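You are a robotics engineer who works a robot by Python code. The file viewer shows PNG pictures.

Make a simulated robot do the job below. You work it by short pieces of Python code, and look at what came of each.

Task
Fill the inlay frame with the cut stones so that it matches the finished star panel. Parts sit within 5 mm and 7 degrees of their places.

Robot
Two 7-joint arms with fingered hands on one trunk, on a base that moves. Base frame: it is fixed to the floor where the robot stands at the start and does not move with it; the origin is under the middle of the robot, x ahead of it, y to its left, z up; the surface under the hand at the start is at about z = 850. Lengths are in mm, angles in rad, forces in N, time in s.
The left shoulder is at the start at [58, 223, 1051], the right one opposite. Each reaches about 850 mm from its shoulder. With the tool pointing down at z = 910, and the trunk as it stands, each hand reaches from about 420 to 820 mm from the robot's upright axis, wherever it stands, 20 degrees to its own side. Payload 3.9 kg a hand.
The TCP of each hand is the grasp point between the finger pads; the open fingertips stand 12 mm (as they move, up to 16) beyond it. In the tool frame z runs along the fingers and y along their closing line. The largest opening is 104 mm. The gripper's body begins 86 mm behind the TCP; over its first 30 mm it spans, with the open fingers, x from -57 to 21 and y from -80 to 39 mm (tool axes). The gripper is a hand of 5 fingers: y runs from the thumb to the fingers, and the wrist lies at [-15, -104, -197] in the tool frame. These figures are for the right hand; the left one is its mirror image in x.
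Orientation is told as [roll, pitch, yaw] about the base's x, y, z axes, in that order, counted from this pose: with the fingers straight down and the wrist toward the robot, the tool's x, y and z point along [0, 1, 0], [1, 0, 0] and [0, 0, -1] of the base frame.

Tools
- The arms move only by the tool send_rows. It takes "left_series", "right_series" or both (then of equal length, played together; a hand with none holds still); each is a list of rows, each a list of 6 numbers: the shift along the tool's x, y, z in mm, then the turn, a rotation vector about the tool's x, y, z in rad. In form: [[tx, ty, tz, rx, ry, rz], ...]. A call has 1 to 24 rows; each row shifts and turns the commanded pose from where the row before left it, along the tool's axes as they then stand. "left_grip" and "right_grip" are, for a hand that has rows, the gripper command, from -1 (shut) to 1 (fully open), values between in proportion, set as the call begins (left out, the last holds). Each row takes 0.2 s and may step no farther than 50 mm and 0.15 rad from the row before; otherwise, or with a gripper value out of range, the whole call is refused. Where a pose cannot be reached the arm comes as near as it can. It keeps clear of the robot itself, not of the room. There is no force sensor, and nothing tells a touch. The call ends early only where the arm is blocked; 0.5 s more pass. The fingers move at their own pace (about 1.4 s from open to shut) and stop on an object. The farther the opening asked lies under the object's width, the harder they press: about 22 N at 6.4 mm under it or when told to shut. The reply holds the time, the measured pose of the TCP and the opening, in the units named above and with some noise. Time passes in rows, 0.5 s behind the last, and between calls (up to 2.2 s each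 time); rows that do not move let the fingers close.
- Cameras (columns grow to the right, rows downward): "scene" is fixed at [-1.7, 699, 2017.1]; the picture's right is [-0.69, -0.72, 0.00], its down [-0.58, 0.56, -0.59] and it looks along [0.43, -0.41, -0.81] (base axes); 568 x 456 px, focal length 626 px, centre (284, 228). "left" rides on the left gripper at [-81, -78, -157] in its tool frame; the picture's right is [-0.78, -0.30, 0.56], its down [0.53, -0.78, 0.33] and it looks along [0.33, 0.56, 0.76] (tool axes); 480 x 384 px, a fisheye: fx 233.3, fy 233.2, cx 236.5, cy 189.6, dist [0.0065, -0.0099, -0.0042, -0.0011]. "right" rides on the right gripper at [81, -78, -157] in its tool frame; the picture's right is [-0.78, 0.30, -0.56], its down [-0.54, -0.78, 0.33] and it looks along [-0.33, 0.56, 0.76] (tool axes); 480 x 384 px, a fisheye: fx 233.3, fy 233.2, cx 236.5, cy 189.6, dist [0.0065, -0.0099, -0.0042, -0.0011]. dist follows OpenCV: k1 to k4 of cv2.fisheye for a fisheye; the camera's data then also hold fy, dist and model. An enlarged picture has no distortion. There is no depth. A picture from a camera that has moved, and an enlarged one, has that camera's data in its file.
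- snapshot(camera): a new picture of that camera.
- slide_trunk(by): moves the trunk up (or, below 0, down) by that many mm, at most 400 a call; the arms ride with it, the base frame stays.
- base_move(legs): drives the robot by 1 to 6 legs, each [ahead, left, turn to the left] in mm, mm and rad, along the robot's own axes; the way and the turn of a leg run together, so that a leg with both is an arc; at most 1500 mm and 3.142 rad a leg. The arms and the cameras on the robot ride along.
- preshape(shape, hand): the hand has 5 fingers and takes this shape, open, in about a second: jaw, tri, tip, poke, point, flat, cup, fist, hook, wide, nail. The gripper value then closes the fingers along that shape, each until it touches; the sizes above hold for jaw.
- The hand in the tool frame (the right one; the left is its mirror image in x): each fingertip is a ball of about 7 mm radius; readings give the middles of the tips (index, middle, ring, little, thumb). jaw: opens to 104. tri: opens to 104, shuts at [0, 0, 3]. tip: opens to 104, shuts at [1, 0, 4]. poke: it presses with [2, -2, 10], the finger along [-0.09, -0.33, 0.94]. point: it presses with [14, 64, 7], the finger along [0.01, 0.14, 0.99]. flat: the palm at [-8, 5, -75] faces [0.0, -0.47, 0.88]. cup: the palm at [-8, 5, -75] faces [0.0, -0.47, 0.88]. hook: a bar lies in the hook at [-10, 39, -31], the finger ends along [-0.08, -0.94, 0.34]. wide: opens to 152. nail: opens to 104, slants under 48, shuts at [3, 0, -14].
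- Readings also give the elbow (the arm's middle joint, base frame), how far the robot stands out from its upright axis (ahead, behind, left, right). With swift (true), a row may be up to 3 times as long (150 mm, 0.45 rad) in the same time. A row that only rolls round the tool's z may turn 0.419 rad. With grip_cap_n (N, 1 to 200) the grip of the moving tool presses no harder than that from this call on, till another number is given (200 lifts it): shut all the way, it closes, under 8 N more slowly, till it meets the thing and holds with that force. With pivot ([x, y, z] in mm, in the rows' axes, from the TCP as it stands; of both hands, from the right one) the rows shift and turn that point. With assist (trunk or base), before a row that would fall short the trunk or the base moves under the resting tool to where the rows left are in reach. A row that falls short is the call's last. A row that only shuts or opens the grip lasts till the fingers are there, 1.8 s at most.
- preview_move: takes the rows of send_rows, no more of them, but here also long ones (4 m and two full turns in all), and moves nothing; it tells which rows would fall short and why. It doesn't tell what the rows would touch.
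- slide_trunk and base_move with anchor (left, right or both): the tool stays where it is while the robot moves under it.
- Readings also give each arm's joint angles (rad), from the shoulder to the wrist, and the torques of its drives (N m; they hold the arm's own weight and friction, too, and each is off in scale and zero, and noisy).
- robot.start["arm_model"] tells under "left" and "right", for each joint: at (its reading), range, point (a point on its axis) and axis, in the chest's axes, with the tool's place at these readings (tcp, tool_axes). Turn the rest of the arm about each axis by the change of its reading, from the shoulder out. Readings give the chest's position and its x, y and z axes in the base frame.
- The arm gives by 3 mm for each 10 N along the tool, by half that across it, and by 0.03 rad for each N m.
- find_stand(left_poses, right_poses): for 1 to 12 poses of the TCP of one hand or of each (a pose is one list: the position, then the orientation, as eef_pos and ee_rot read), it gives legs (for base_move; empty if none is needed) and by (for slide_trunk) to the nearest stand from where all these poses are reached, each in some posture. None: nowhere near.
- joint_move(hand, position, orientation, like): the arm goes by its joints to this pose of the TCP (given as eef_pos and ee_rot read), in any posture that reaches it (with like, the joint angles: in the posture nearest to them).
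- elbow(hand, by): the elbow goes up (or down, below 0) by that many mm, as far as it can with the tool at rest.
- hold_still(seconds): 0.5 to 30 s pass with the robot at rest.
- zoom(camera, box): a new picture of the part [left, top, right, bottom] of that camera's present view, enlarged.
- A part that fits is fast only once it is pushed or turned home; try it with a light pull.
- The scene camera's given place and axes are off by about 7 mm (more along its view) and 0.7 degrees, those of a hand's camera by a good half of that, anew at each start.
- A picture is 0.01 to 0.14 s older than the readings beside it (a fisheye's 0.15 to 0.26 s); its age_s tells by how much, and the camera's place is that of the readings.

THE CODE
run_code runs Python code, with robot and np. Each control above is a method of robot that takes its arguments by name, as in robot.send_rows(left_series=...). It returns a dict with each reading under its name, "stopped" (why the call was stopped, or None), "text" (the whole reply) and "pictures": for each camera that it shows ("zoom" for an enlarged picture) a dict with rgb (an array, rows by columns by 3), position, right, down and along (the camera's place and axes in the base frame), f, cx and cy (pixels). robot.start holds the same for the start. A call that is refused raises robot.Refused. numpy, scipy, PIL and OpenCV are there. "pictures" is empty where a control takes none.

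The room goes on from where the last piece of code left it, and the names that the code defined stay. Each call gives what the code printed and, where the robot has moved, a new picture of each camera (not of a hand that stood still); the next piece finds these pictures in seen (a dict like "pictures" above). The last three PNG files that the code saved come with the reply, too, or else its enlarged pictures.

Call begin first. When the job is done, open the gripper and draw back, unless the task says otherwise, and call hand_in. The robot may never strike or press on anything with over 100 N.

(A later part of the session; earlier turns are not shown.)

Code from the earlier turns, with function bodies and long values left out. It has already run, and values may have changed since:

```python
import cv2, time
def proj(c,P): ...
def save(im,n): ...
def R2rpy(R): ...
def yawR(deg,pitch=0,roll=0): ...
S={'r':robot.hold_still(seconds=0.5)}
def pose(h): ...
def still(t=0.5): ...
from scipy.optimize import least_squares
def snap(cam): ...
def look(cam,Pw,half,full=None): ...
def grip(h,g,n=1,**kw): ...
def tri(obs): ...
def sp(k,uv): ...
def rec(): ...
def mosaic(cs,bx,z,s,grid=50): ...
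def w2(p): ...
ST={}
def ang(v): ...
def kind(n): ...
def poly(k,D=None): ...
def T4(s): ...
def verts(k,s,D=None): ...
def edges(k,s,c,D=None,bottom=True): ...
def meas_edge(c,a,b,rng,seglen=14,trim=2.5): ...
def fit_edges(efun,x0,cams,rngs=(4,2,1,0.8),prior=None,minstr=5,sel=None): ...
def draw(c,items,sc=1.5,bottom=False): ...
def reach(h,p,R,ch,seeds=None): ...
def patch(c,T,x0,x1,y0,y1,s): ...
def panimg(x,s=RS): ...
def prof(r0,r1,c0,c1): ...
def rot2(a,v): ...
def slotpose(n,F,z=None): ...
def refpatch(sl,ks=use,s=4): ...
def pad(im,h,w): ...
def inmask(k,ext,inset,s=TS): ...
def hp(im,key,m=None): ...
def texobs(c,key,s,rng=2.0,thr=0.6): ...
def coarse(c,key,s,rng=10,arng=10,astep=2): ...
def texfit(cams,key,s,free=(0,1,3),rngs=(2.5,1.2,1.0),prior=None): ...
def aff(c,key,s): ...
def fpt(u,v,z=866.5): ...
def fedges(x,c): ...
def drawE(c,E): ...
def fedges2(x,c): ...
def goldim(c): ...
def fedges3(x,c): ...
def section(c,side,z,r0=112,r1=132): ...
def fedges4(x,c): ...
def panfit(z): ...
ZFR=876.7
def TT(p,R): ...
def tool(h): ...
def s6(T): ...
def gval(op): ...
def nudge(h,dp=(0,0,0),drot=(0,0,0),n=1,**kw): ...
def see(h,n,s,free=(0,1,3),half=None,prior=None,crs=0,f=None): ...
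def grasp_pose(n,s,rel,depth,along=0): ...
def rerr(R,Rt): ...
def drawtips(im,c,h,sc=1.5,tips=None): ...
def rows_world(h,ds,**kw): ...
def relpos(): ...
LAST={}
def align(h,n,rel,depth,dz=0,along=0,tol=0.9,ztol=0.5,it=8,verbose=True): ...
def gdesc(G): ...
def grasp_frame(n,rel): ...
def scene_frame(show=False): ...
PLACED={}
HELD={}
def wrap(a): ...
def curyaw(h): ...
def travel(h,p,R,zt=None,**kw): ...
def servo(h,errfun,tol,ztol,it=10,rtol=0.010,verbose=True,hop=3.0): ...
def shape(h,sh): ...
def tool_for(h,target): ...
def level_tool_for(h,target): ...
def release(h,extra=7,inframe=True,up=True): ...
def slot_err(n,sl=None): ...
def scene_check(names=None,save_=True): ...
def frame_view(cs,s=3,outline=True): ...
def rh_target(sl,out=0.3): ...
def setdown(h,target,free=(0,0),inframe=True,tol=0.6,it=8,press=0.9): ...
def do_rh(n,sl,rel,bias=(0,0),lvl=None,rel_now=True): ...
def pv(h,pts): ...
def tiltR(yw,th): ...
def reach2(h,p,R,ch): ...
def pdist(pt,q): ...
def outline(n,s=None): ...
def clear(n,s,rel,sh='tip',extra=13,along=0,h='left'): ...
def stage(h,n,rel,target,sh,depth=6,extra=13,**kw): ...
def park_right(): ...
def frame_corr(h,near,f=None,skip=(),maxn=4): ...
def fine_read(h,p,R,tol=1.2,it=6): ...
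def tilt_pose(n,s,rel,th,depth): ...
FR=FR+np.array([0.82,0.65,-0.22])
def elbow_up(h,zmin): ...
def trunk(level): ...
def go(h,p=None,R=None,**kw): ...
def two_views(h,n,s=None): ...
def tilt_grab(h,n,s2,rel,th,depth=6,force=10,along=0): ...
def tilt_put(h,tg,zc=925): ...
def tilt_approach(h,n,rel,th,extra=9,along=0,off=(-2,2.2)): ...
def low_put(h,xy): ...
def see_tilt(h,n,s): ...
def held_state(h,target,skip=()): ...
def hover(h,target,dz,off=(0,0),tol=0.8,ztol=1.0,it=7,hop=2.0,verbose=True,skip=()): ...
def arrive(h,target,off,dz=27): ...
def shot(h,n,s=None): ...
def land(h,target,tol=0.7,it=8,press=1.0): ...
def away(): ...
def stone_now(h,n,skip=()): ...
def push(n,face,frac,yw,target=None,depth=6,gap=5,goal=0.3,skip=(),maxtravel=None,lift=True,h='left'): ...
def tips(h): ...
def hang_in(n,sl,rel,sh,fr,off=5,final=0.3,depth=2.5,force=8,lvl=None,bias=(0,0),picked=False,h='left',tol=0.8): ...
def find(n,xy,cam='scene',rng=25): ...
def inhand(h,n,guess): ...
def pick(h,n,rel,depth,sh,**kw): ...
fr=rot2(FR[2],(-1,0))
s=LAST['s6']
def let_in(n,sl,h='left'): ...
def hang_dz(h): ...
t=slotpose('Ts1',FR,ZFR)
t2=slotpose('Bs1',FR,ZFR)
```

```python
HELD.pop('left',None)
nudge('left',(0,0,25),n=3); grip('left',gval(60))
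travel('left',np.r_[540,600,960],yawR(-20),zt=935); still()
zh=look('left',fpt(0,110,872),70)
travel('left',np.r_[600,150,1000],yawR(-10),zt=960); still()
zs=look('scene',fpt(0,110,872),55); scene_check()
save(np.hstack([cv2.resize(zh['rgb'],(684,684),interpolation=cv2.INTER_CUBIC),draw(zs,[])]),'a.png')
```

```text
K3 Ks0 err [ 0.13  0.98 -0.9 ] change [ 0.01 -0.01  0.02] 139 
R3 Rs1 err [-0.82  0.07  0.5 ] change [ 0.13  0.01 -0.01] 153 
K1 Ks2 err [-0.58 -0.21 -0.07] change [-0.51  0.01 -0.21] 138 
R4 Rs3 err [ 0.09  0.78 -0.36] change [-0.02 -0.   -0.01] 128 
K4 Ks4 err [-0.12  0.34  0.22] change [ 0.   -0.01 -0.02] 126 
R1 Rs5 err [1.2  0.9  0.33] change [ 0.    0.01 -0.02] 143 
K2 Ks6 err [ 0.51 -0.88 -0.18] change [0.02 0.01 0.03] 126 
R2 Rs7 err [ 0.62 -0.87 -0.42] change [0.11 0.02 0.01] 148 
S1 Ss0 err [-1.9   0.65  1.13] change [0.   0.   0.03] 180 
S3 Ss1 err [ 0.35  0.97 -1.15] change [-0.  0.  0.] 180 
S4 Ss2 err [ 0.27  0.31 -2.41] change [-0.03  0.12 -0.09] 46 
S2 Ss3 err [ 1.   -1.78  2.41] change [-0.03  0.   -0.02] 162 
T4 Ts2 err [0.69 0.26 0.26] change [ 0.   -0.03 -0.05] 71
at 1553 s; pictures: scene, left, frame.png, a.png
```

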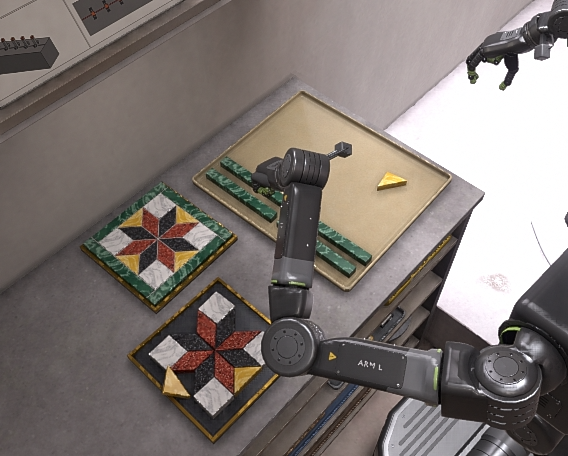

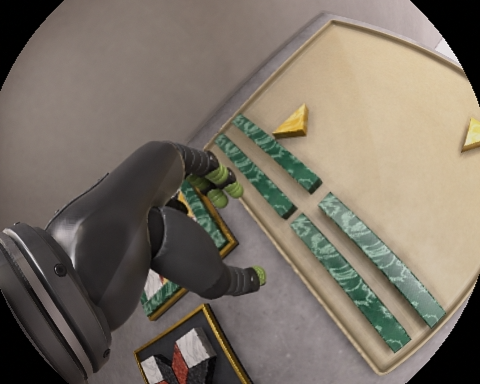

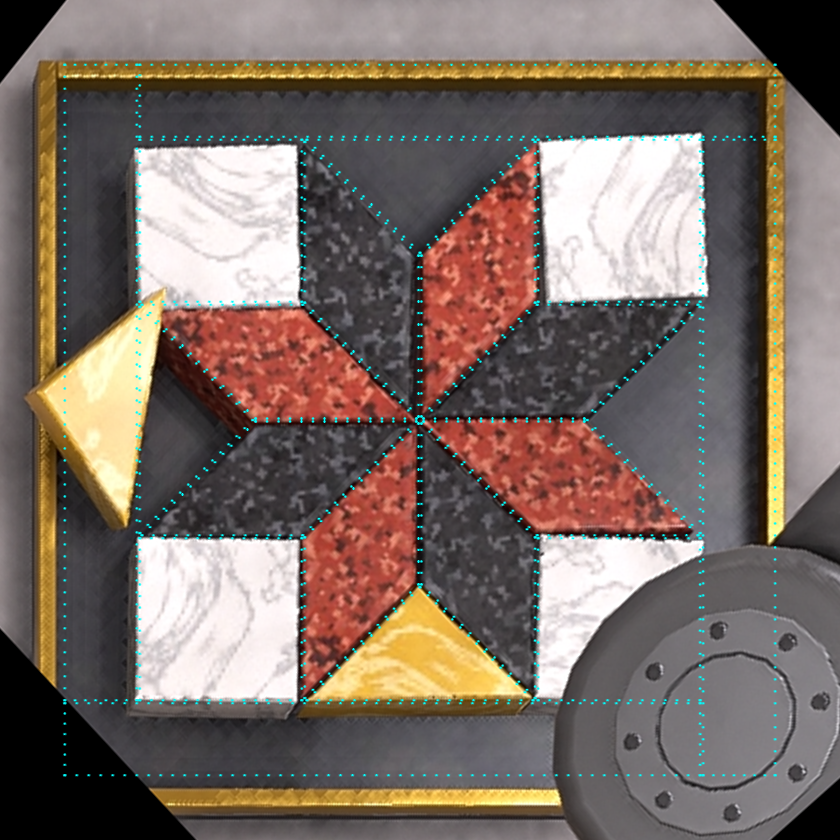

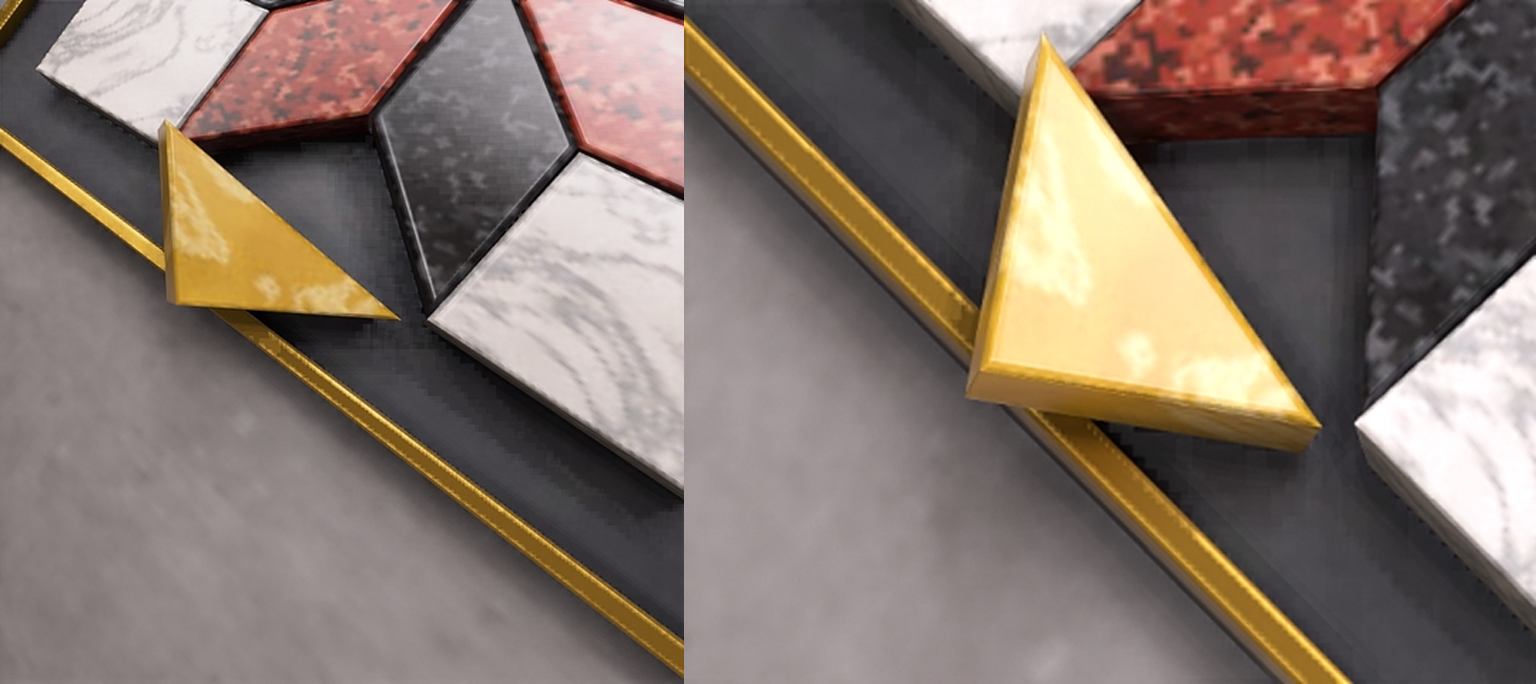

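```python
import inspect
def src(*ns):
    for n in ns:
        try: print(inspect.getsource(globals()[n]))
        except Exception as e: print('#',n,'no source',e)
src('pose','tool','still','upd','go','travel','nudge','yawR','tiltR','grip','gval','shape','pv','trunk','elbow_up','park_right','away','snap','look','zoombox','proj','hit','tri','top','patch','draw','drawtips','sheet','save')
```

```text
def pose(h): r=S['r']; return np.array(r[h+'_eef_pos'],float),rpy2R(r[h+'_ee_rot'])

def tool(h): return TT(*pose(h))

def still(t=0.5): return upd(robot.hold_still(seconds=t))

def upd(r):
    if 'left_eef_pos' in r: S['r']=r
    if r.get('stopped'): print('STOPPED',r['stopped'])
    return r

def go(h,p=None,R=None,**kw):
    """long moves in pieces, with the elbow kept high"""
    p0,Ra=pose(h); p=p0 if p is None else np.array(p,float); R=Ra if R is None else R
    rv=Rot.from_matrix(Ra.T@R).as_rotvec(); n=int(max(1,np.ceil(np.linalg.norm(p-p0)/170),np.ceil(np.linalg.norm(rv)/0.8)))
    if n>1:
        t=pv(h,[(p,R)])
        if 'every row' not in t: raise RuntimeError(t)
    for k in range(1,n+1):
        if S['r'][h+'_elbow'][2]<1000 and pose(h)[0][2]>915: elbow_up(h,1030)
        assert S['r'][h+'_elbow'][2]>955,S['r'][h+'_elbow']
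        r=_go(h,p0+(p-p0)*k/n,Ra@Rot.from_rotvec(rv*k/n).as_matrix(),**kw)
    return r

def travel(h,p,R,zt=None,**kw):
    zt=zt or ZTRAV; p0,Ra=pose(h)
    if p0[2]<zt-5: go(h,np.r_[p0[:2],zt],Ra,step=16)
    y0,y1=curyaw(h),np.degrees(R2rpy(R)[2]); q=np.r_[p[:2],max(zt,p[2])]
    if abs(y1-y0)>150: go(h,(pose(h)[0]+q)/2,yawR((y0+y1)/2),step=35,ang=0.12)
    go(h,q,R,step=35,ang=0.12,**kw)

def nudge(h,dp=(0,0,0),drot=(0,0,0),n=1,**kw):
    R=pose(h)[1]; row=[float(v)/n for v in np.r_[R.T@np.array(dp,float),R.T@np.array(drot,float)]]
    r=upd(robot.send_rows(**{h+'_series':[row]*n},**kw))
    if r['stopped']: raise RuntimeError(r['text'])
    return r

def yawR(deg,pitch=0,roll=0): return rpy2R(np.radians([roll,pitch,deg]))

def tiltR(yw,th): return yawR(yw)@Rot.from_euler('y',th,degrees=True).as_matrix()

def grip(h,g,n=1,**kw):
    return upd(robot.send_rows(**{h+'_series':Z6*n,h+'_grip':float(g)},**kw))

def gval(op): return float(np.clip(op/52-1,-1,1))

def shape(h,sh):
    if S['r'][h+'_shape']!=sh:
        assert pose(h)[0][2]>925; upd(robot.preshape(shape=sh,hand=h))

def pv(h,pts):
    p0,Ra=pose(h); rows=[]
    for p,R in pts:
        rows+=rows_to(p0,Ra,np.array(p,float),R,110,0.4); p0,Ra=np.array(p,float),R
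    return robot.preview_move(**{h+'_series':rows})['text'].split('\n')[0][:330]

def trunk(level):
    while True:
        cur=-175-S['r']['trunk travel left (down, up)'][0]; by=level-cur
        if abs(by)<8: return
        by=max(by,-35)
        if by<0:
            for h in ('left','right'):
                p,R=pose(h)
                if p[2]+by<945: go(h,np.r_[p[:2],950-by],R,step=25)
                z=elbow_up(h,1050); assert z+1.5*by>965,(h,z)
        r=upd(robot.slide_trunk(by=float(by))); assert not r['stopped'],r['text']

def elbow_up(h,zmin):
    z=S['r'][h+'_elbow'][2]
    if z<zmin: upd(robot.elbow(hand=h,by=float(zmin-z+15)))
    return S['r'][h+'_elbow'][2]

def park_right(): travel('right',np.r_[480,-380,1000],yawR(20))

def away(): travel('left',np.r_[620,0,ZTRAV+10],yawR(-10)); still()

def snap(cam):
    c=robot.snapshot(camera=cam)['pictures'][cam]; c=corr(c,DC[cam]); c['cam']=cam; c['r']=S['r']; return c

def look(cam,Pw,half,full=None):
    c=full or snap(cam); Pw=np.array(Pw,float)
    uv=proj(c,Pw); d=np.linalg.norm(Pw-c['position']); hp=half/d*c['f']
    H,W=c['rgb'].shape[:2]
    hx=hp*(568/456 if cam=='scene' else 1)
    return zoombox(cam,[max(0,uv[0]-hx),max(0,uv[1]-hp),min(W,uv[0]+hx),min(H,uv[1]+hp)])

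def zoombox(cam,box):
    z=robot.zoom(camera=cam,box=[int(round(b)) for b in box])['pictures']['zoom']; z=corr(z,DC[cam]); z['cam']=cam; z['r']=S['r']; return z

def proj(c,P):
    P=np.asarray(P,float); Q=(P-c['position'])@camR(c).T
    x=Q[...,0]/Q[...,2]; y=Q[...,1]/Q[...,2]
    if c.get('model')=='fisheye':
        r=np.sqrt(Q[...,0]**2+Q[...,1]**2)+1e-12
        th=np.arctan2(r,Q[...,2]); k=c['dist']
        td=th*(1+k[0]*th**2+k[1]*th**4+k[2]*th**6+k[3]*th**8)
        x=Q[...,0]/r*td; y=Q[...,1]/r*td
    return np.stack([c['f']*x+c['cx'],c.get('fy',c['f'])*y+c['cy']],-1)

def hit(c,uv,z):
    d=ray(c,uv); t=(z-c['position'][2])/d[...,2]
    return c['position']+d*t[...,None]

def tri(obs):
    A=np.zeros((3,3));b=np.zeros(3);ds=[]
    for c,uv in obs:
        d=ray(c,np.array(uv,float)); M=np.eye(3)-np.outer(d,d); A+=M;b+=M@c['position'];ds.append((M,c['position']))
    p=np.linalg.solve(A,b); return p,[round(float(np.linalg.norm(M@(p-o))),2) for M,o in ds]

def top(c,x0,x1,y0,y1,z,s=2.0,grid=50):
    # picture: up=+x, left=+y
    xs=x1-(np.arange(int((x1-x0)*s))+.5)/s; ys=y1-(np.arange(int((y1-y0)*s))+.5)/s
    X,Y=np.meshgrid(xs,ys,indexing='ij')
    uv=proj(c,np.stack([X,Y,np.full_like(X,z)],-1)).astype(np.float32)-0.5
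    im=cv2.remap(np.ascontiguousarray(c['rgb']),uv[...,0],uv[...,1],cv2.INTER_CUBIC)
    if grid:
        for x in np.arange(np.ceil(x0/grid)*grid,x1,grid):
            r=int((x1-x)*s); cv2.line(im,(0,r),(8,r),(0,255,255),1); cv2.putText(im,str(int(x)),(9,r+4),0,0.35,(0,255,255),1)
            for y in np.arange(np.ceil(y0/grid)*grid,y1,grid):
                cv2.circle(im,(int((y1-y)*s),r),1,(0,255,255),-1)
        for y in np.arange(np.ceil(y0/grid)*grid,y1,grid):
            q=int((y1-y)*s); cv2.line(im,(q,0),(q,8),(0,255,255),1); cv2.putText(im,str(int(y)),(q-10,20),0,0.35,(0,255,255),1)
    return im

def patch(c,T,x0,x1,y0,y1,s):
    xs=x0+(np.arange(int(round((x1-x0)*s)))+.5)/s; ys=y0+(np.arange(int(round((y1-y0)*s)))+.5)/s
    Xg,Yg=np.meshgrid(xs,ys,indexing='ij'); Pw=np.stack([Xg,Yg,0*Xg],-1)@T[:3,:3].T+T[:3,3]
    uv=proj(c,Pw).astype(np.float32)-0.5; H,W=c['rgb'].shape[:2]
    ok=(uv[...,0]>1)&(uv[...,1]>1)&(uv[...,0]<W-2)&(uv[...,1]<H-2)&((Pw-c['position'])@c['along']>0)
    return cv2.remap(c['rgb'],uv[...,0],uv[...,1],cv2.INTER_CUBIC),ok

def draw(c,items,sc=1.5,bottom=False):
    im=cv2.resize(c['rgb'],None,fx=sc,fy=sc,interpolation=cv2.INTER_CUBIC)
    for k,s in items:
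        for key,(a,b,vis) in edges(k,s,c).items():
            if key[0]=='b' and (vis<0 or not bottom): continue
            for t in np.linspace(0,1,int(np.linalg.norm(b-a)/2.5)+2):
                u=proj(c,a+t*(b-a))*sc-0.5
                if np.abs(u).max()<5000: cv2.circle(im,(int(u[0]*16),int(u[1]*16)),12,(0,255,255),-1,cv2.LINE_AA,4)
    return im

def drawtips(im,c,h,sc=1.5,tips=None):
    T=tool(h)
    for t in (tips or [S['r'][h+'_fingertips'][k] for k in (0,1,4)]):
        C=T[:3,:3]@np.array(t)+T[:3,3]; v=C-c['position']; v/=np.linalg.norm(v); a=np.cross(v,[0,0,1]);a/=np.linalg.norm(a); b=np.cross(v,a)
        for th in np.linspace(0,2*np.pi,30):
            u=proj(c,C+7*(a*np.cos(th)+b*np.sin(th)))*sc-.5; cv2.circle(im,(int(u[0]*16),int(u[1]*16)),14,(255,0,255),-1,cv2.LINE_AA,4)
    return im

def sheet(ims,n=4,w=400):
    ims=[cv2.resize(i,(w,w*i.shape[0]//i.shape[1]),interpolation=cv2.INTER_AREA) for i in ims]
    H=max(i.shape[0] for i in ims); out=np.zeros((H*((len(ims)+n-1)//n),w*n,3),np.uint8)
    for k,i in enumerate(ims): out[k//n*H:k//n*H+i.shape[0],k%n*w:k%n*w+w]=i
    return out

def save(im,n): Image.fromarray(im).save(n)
at 1553 s; pictures: none, as the robot has not moved
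```

```python
sc=snap('scene'); P=np.r_[FR[:2]+rot2(FR[2],(5,100)),872]
z=look('scene',P,70,sc); z2=look('scene',np.r_[FR[:2],870],170,sc)
save(cv2.resize(z['rgb'],None,fx=1.5,fy=1.5),'a.png'); save(cv2.resize(z2['rgb'],None,fx=1.5,fy=1.5),'b.png'); save(cv2.resize(sc['rgb'],None,fx=1.5,fy=1.5),'c.png')
```

```text
at 1553 s; pictures: a.png, b.png, c.png
```

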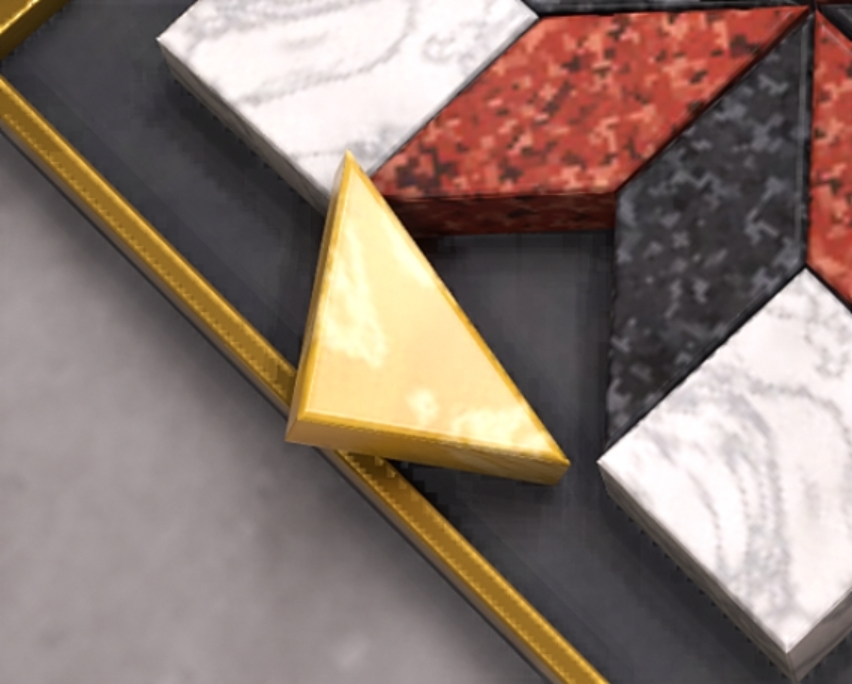

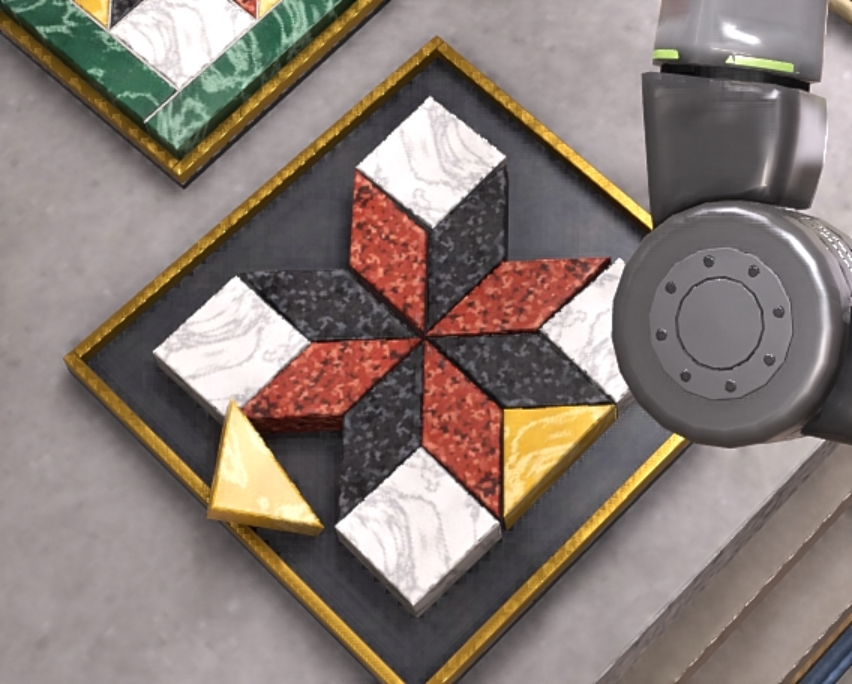

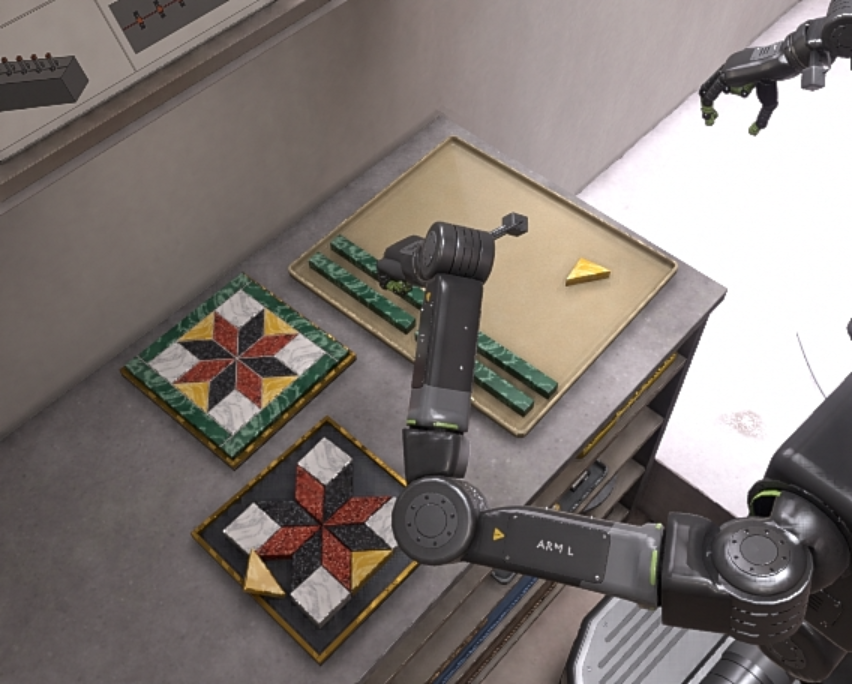

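```python
zs=z
obs_t=np.array([[298,413],[570,463],[347,150]])/1.5  # apex, near corner, far corner
obs_b=np.array([[287,441],[556,484]])/1.5
def ff(s):
    tp,bt=verts('T',s); return np.r_[(proj(zs,tp)-obs_t).ravel(),(proj(zs,bt[:2])-obs_b).ravel(),(s[2]-887)*0.5]
s0=np.r_[FR[:2]+rot2(FR[2],(5,104)),887,85,0,0]
r=least_squares(ff,s0); sT=r.x; print(sT,r.fun.round(1)); print(verts('T',sT))
shape('left','tip')
R=yawR(-72); p=np.r_[sT[:2],950]
print(pv('left',[(np.r_[p[:2],1000],R),(p,R),(np.r_[p[:2],885],R)]))
```

```text
[482.39 542.15 884.04  86.08   8.88 -15.47] [-0.9  1.4  1.5 -1.1  0.1 -2.1 -1.5 -0.   0.8  1.7 -1.5]
(array([[483.02, 566.91, 888.23],
       [445.74, 532.32, 872.3 ],
       [518.42, 527.22, 891.58]]), array([[487.76, 569.69, 871.09],
       [450.49, 535.1 , 855.16],
       [523.16, 530.  , 874.44]]))
every row is in reach
at 1554 s; pictures: scene, left
```

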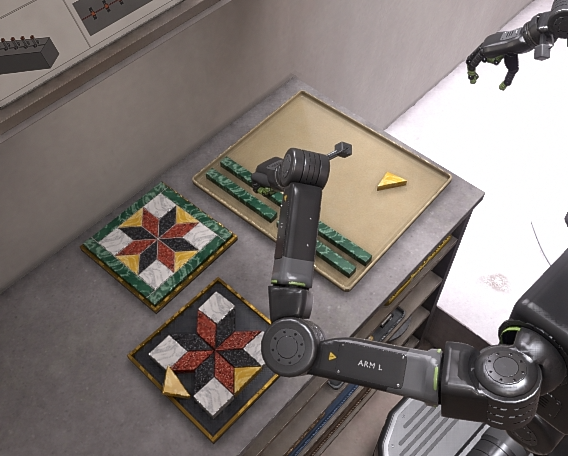

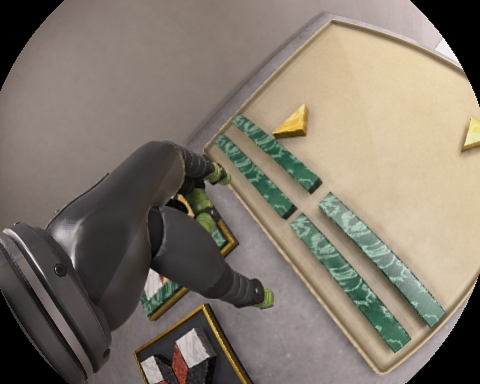

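```python
h='left'
go(h,np.r_[sT[:2],985],R,step=35,ang=0.12,grip=gval(55)); go(h,np.r_[sT[:2],945],R,step=20); still(0.8)
f=snap(h); zh=look(h,sT[:3],70,f); print(frame_corr(h,sT,f)); print(S['r']['left_elbow'],S['r']['left_joint angles'])
save(draw(zh,[('T',sT)],sc=2,bottom=True),'a.png'); save(cv2.resize(zh['rgb'],None,fx=2,fy=2),'b.png')
```

```text
(array([0.46, 0.89]), [('R3', [-0.3, -1.0]), ('K1', [-0.4, -0.9]), ('S1', [-0.5, -0.9]), ('S3', [-0.5, -0.9])])
[208.7, 497.5, 1086.8] [1.33, 1.04, -0.723, 0.709, 1.686, -1.843, -1.557]
at 1561 s; pictures: scene, left, a.png, b.png
```

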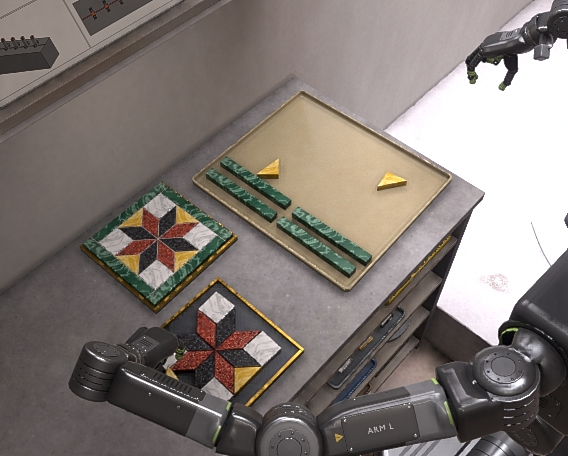

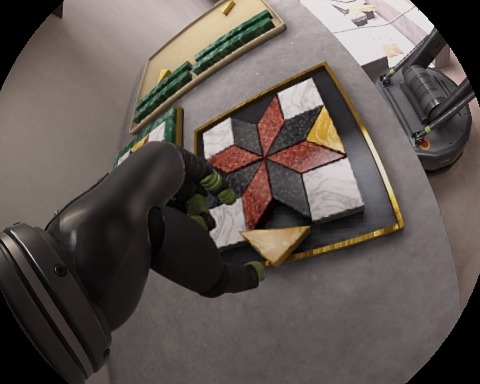

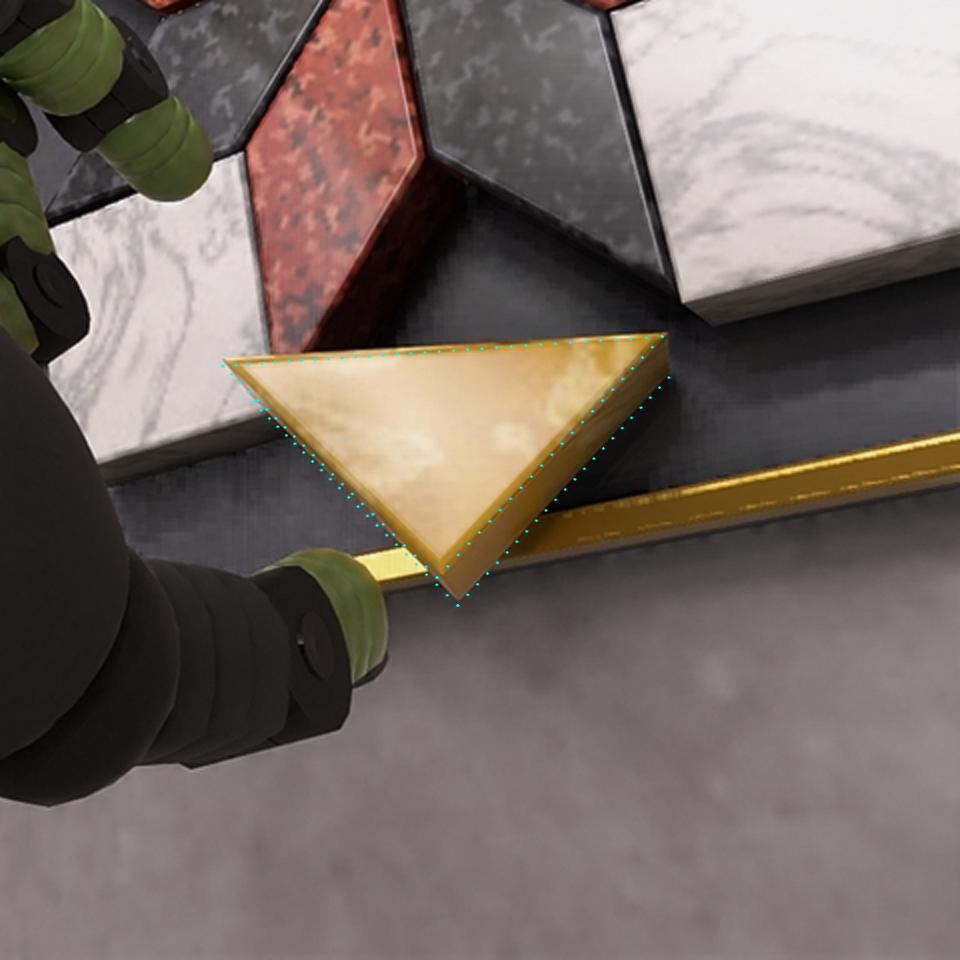

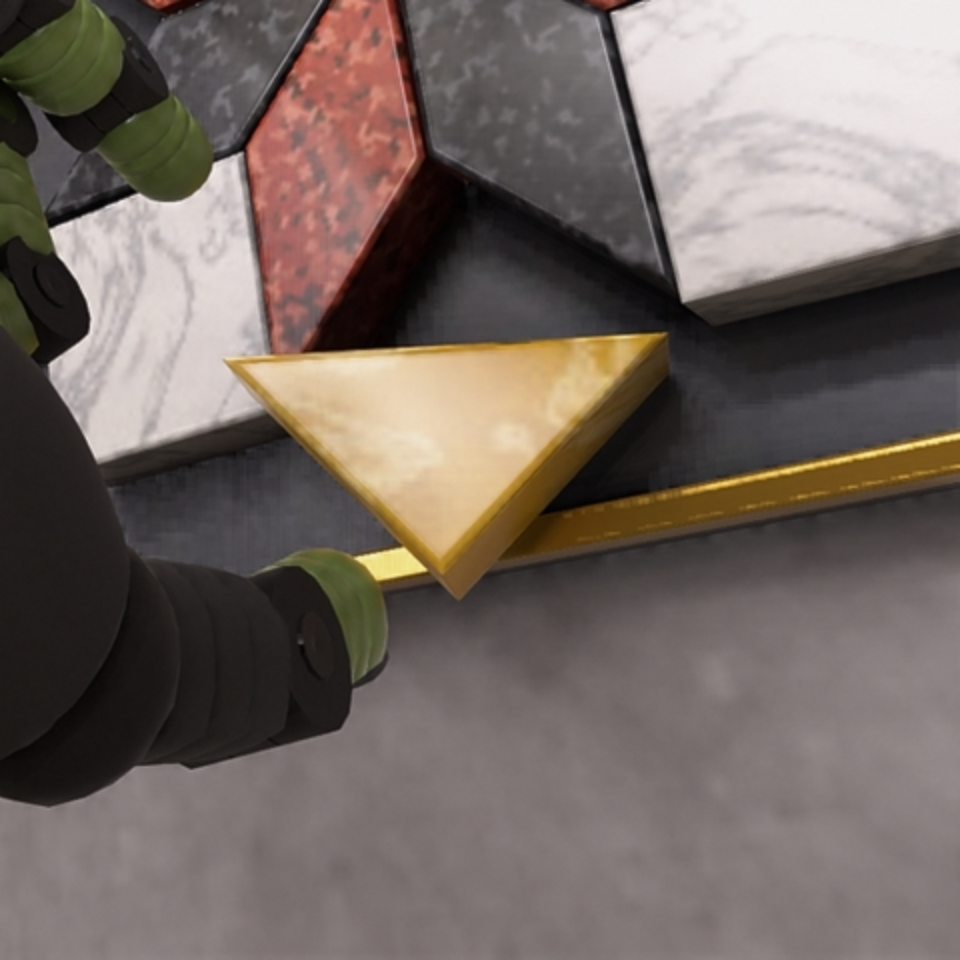

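```python
def shiftcam(c,d):
    o=dict(c); o['position']=c['position']+np.r_[d[:2],d[2] if len(d)>2 else 0]; return o
def efit(cams,s,free=(0,1,2,3,4,5),rngs=(4,2.5,1.5,1.0),prior=0.02,k='T',sel=None):
    s=np.r_[s,0,0][:6].astype(float); free=list(free)
    def ef(x,c):
        q=s.copy(); q[free]=x; return edges(k,q,c)
    x,i=fit_edges(ef,s[free],cams,rngs,prior=np.ones(len(free))*prior,sel=sel); q=s.copy(); q[free]=x
    return q,{a:(round(i[a],2)) for a in('n','inl','med')}
cc,_=frame_corr(h,sT,f); zh2=shiftcam(zh,cc)
s2,i=efit([zs,zh2],sT); print(s2,i); print(verts('T',s2))
ot2=np.array([[442,573],[668,333],[224,358]])/2; ob2=np.array([[458,600],[669,372]])/2
for a,b in zip(np.r_[obs_t,obs_b],np.r_[ot2,ob2]): print(tri([(zs,a),(zh2,b)]))
save(np.hstack([draw(zs,[('T',s2)],bottom=True)[:680],draw(zh2,[('T',s2)],bottom=True)[:680]]),'a.png')
```

```text
[481.85 542.5  887.66  85.9   13.59 -17.91] {'n': 22, 'inl': 17, 'med': 0.05}
(array([[481.75, 566.86, 893.81],
       [445.94, 532.94, 873.63],
       [517.86, 527.71, 895.54]]), array([[487.13, 571.09, 877.17],
       [451.32, 537.17, 856.98],
       [523.24, 531.94, 878.89]]))
(array([491.97, 564.4 , 867.64]), [0.35, 0.35])
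(array([444.66, 533.34, 874.84]), [0.19, 0.19])
(array([515.58, 528.32, 896.44]), [0.11, 0.11])
(array([476.55, 572.28, 896.8 ]), [0.04, 0.04])
(array([450.5 , 535.21, 856.35]), [0.12, 0.12])
at 1561 s; pictures: a.png
```

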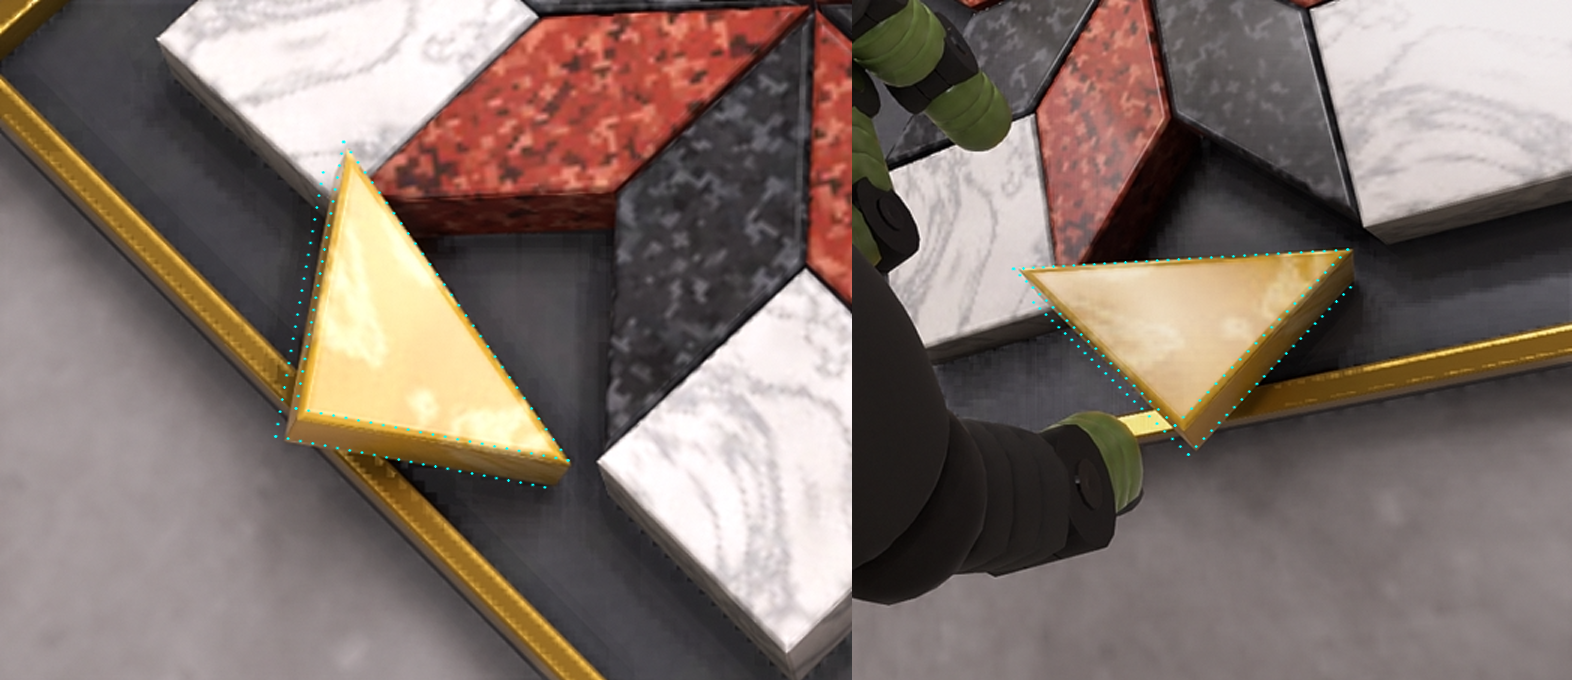

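```python
TF=T4([FR[0],FR[1],0,FR[2]]); TFi=np.linalg.inv(TF)
def tofr(P): return np.asarray(P)@TFi[:3,:3].T+TFi[:3,3]
q=poly('T')
def ff(x,show=False):
    s=x[:6]; c=x[6]; T=T4(s); W=lambda z:np.c_[q,np.full(3,z)]@T[:3,:3].T+T[:3,3]
    tp=W(-c); bt=W(-17.5); b0=tofr(W(-18))
    t=(120.05-b0[1,1])/(b0[0,1]-b0[1,1]); zr=b0[1,2]+t*(b0[0,2]-b0[1,2])
    if show: print(b0, tofr(tp))
    return np.r_[(proj(zs,tp)-obs_t).ravel()*[.3,.3,1,1,1,1],(proj(zs,bt[:2])-obs_b).ravel(),(proj(zh2,tp)-ot2).ravel(),(proj(zh2,bt[:2])-ob2).ravel(),(b0[1,2]-858.2)*3,(zr-866.4)*3,(c-2)*0.5]
r=least_squares(ff,np.r_[sT,2]); print(r.x,r.fun.round(1)); ff(r.x,True); s3=r.x[:6]
print(tofr(np.c_[outline('S1'),np.zeros(4)]),tofr(np.c_[outline('R3'),np.zeros(4)]))
save(np.hstack([draw(zs,[('T',s3)],bottom=True)[:680],draw(zh2,[('T',s3)],bottom=True)[:680]]),'a.png')
```

```text
[481.59 542.73 886.01  85.75   7.15 -15.3    0.7 ] [-0.9  0.9  0.2  0.6 -0.2 -1.7 -1.3 -0.5  1.5  1.3 -1.2  1.5 -0.7 -0.2 -0.   1.2  0.4 -0.4  1.7 -1.6 -2.2  1.9 -0.6]
[[  9.65 131.43 872.29]
 [-30.17  99.28 857.46]
 [ 42.03  89.33 876.62]] [[  5.   129.56 888.84]
 [-34.82  97.41 874.01]
 [ 37.38  87.46 893.17]]
[[92.02 40.58  0.  ]
 [90.96 94.57  0.  ]
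 [36.97 93.5   0.  ]
 [38.03 39.51  0.  ]] [[37.16 92.92  0.  ]
 [-0.39 54.7   0.  ]
 [ 0.08  1.11  0.  ]
 [37.63 39.34  0.  ]]
at 1561 s; pictures: a.png
```

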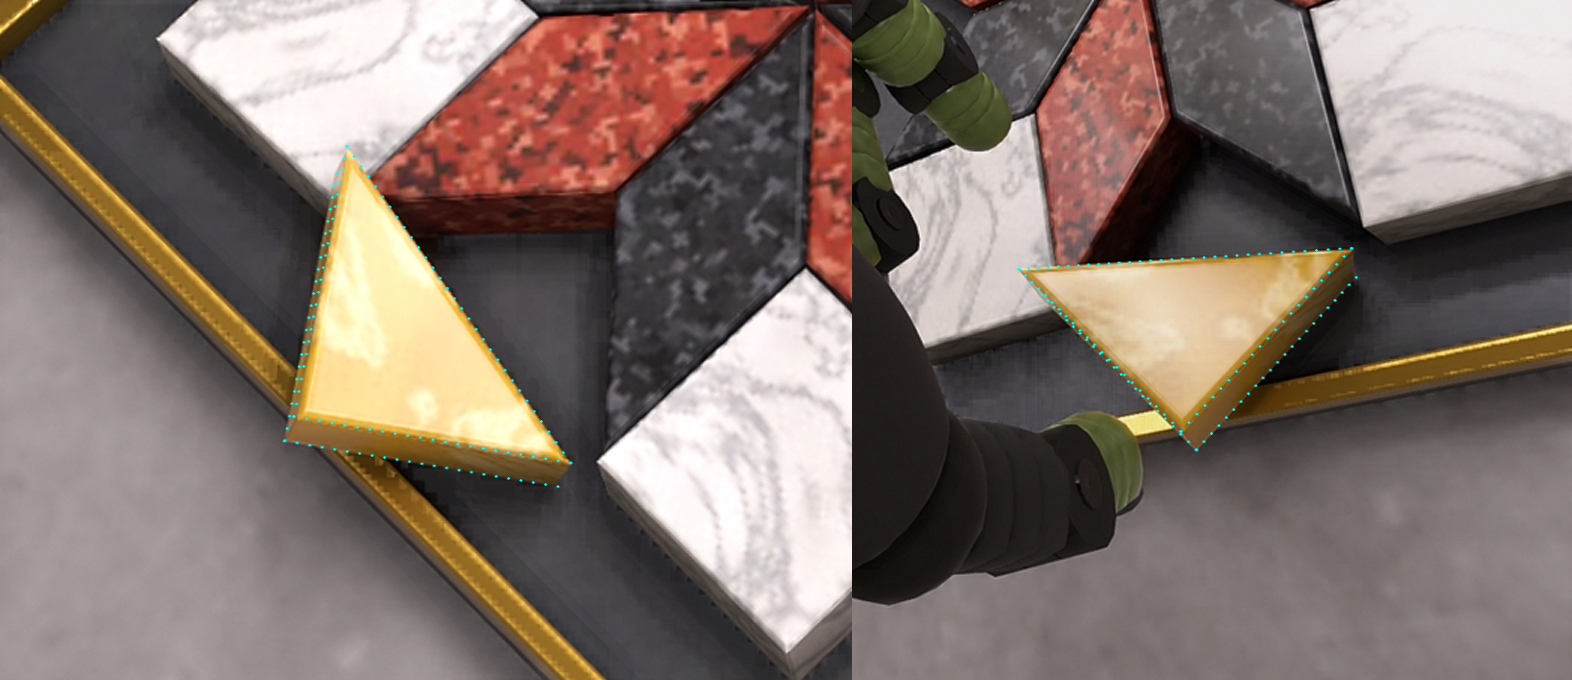

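```python
def wedge_T(s,corner,rel,depth,toB=0.0,lean=0.0):
    """tool pose for a leg+hypotenuse pinch; corner=+1 (B) or -1 (C)"""
    T=T4(s); bis=np.array([0.3827,-0.9239*corner]); c=np.array([-12.56,37.68*corner])+bis*(36.9-toB)
    Rb=tiltR(rel,lean); pb=np.r_[c,-depth]-3.7*Rb[:,2]
    w=2*((36.9-toB)*np.tan(np.pi/8)+7/np.cos(np.pi/8))-14
    return T[:3,:3]@pb+T[:3,3],T[:3,:3]@Rb,w
print(tips(h),S['r']['left_opening'])
p,R,w=wedge_T(s3,1,-157.5,8); print(p,np.degrees(R2rpy(R)),w)
print(pv(h,[(p-R[:,2]*30,R),(p,R)]))
for sg in(-1,1): print(tofr(p+R@[0,sg*(w/2+7+6),3.7]))
go(h,p+[0,0,40]-R[:,2]*15,R,step=20,grip=gval(w+13),grip_cap_n=8); go(h,p-R[:,2]*24-np.r_[cc,0],R,step=15); still(0.8)
f=snap(h); cc,u=frame_corr(h,s3,f); print(cc,u); zz=look(h,s3[:3],60,f); zz=shiftcam(zz,cc)
print(efit([zz],s3,(0,1,3)), (p-R[:,2]*24)-(pose(h)[0]+np.r_[cc,0]), tips(h))
save(drawtips(draw(zz,[('T',s3)],sc=2,bottom=True),shiftcam(zz,-cc),h,sc=2,tips=tips(h)),'a.png')
```

```text
[[0.6, 35.8, 4.2], [0.0, -34.7, 3.7]] 54.7
[479.32 545.08 881.2 ] [ 16.76   1.8  -70.52] 31.722451707227933
every row is in reach
[ -6.75 135.34 878.57]
[  9.15  79.88 876.76]
[-1.79  0.3 ] [('R3', [1.9, -0.3]), ('K1', [1.7, -0.3]), ('S3', [1.2, -0.2]), ('K3', [2.0, -0.5])]
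(array([482.04, 543.09, 886.01,  85.72,   7.15, -15.3 ]), {'n': 14, 'inl': 8, 'med': 0.16}) [ 2.63 -1.11  0.97] [[0.2, 30.5, 4.0], [-0.2, -30.1, 3.0]]
at 1564 s; pictures: scene, left, a.png
```

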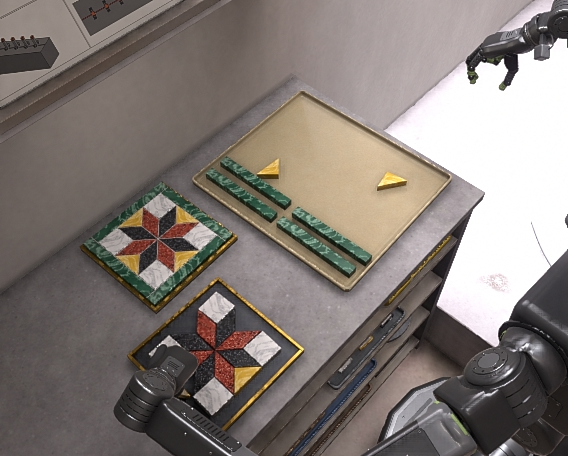

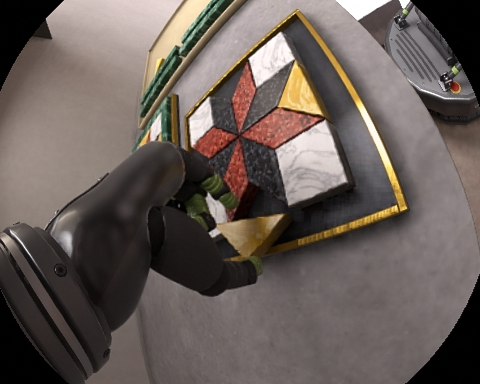

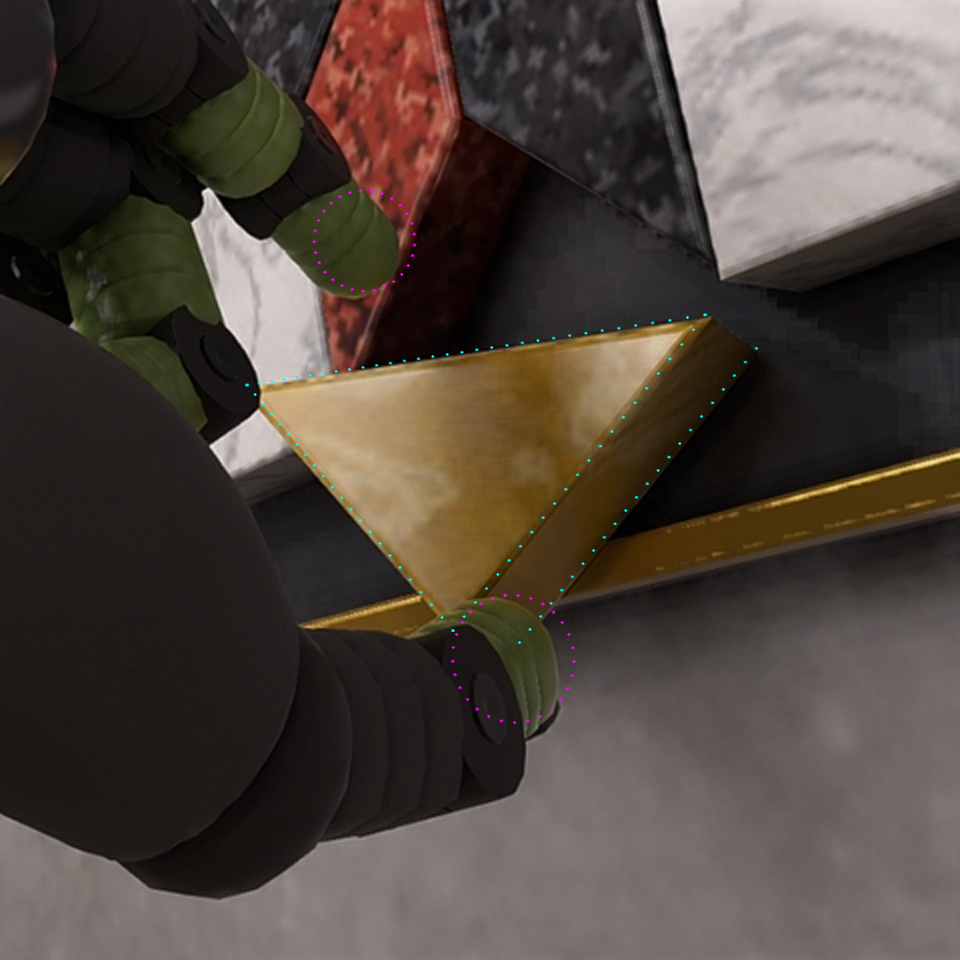

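```python
nudge(h,(0.6,-1.1,0)); nudge(h,R[:,2]*23,n=4); still()
f=snap(h); cc,u=frame_corr(h,s3,f); print(cc,u); zz=look(h,s3[:3],60,f); zz=shiftcam(zz,cc)
print(efit([zz],s3,(0,1,3)), R.T@(p-(pose(h)[0]+np.r_[cc,0])), tips(h))
save(drawtips(draw(zz,[('T',s3)],sc=2,bottom=True),shiftcam(zz,-cc),h,sc=2,tips=tips(h)),'a.png')
```

```text
[-1.19  1.86] [('R3', [1.3, -1.9]), ('K1', [1.1, -1.8]), ('S3', [0.7, -1.7]), ('K3', [1.4, -2.1])]
(array([482.63, 542.97, 886.01,  85.48,   7.15, -15.3 ]), {'n': 13, 'inl': 8, 'med': 0.22}) [0.55 1.63 0.63] [[0.2, 30.5, 4.0], [-0.2, -30.1, 3.0]]
at 1566 s; pictures: scene, left, a.png
```

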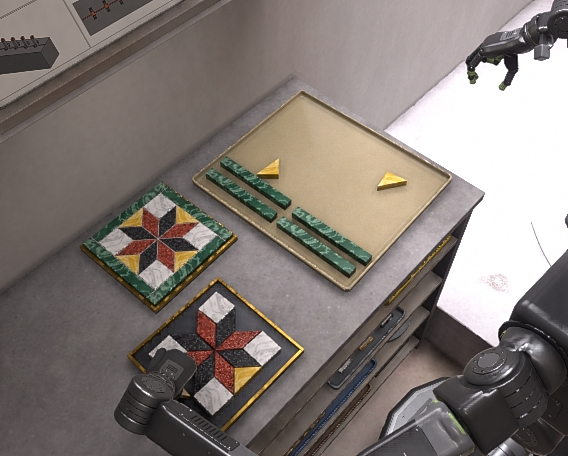

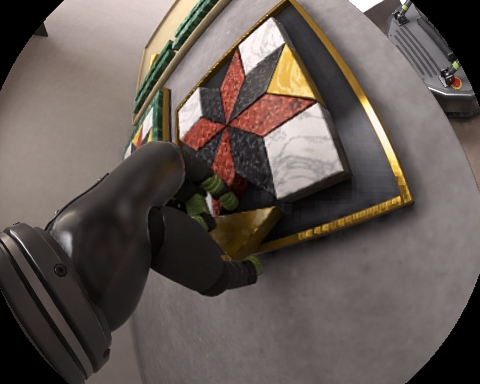

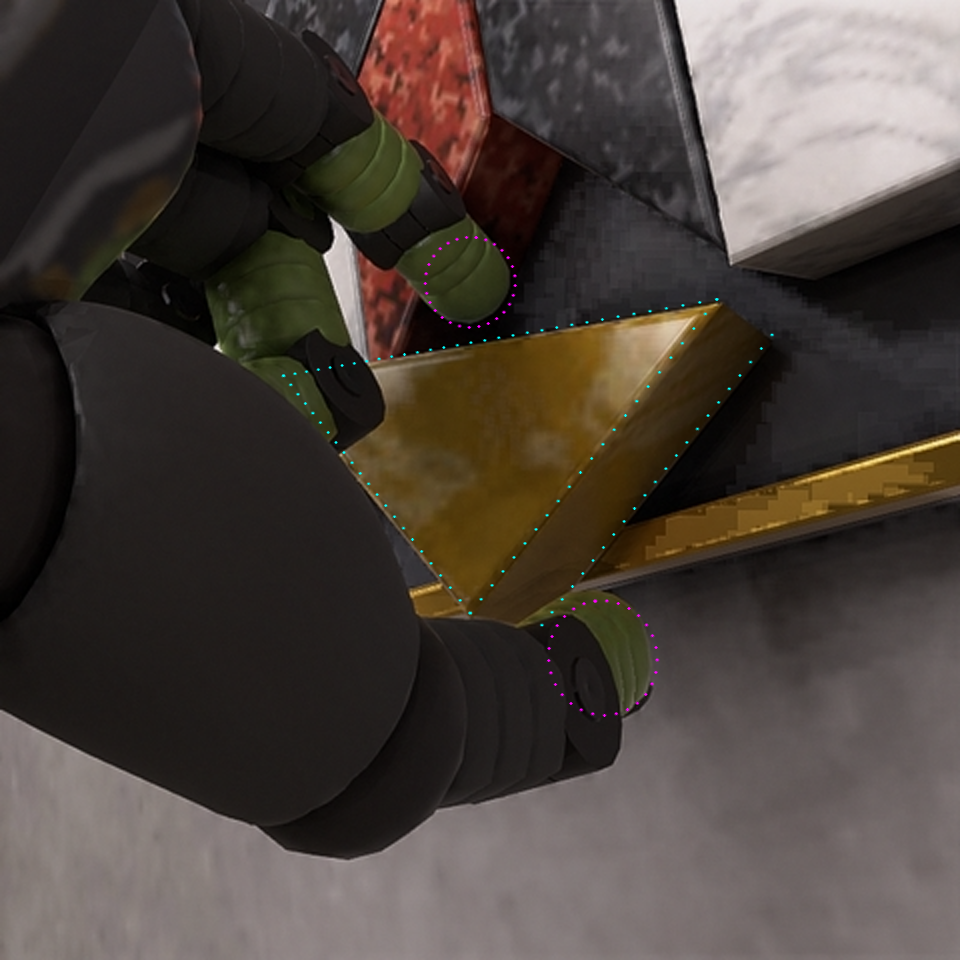

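```python
nudge(h,R@np.array([0,1.2,0.5])); still()
sA=s3+np.r_[0.5,0.2,0,0,0,0]; sA[:2]-=cc
G0=np.linalg.inv(tool(h))@T4(sA); print(gdesc(G0))
grip(h,gval(w-8),grip_cap_n=8); still(); print('closed',S['r']['left_opening'],tips(h))
def look_held(h,G,free=(0,1,2,3,4,5),prior=0.05,half=55):
    s=s6(tool(h)@G); z=look(h,s[:3],half); s1,i=efit([z],s,free,prior=prior); G1=np.linalg.inv(tool(h))@T4(s1)
    print(s1,i,gdesc(G1),'open',S['r'][h+'_opening']); return s1,G1,drawtips(draw(z,[('T',s1)],bottom=True),z,h,tips=tips(h))
s1,G1,im1=look_held(h,G0)
nudge(h,(0,0,9),n=3); still(); s1,G1,im2=look_held(h,G0)
save(np.hstack([im1,im2]),'a.png')
```

```text
in tool [ 3.96  2.78 -3.62] yaw/tilt [157.5    0.2    0.02]
closed 26.7 [[0.5, 18.8, 4.3], [-0.1, -22.3, 2.8]]
[484.12 542.46 885.77  85.27   6.36  -9.54] {'n': 13, 'inl': 11, 'med': 0.04} in tool [ 5.24  1.91 -2.96] yaw/tilt [156.3   -5.48   1.11] open 26.7
[484.03 542.24 893.37  85.46   5.97  -8.09] {'n': 13, 'inl': 12, 'med': 0.06} in tool [ 5.47  3.74 -1.08] yaw/tilt [156.32  -6.96   1.21] open 26.6
at 1571 s; pictures: scene, left, a.png
```

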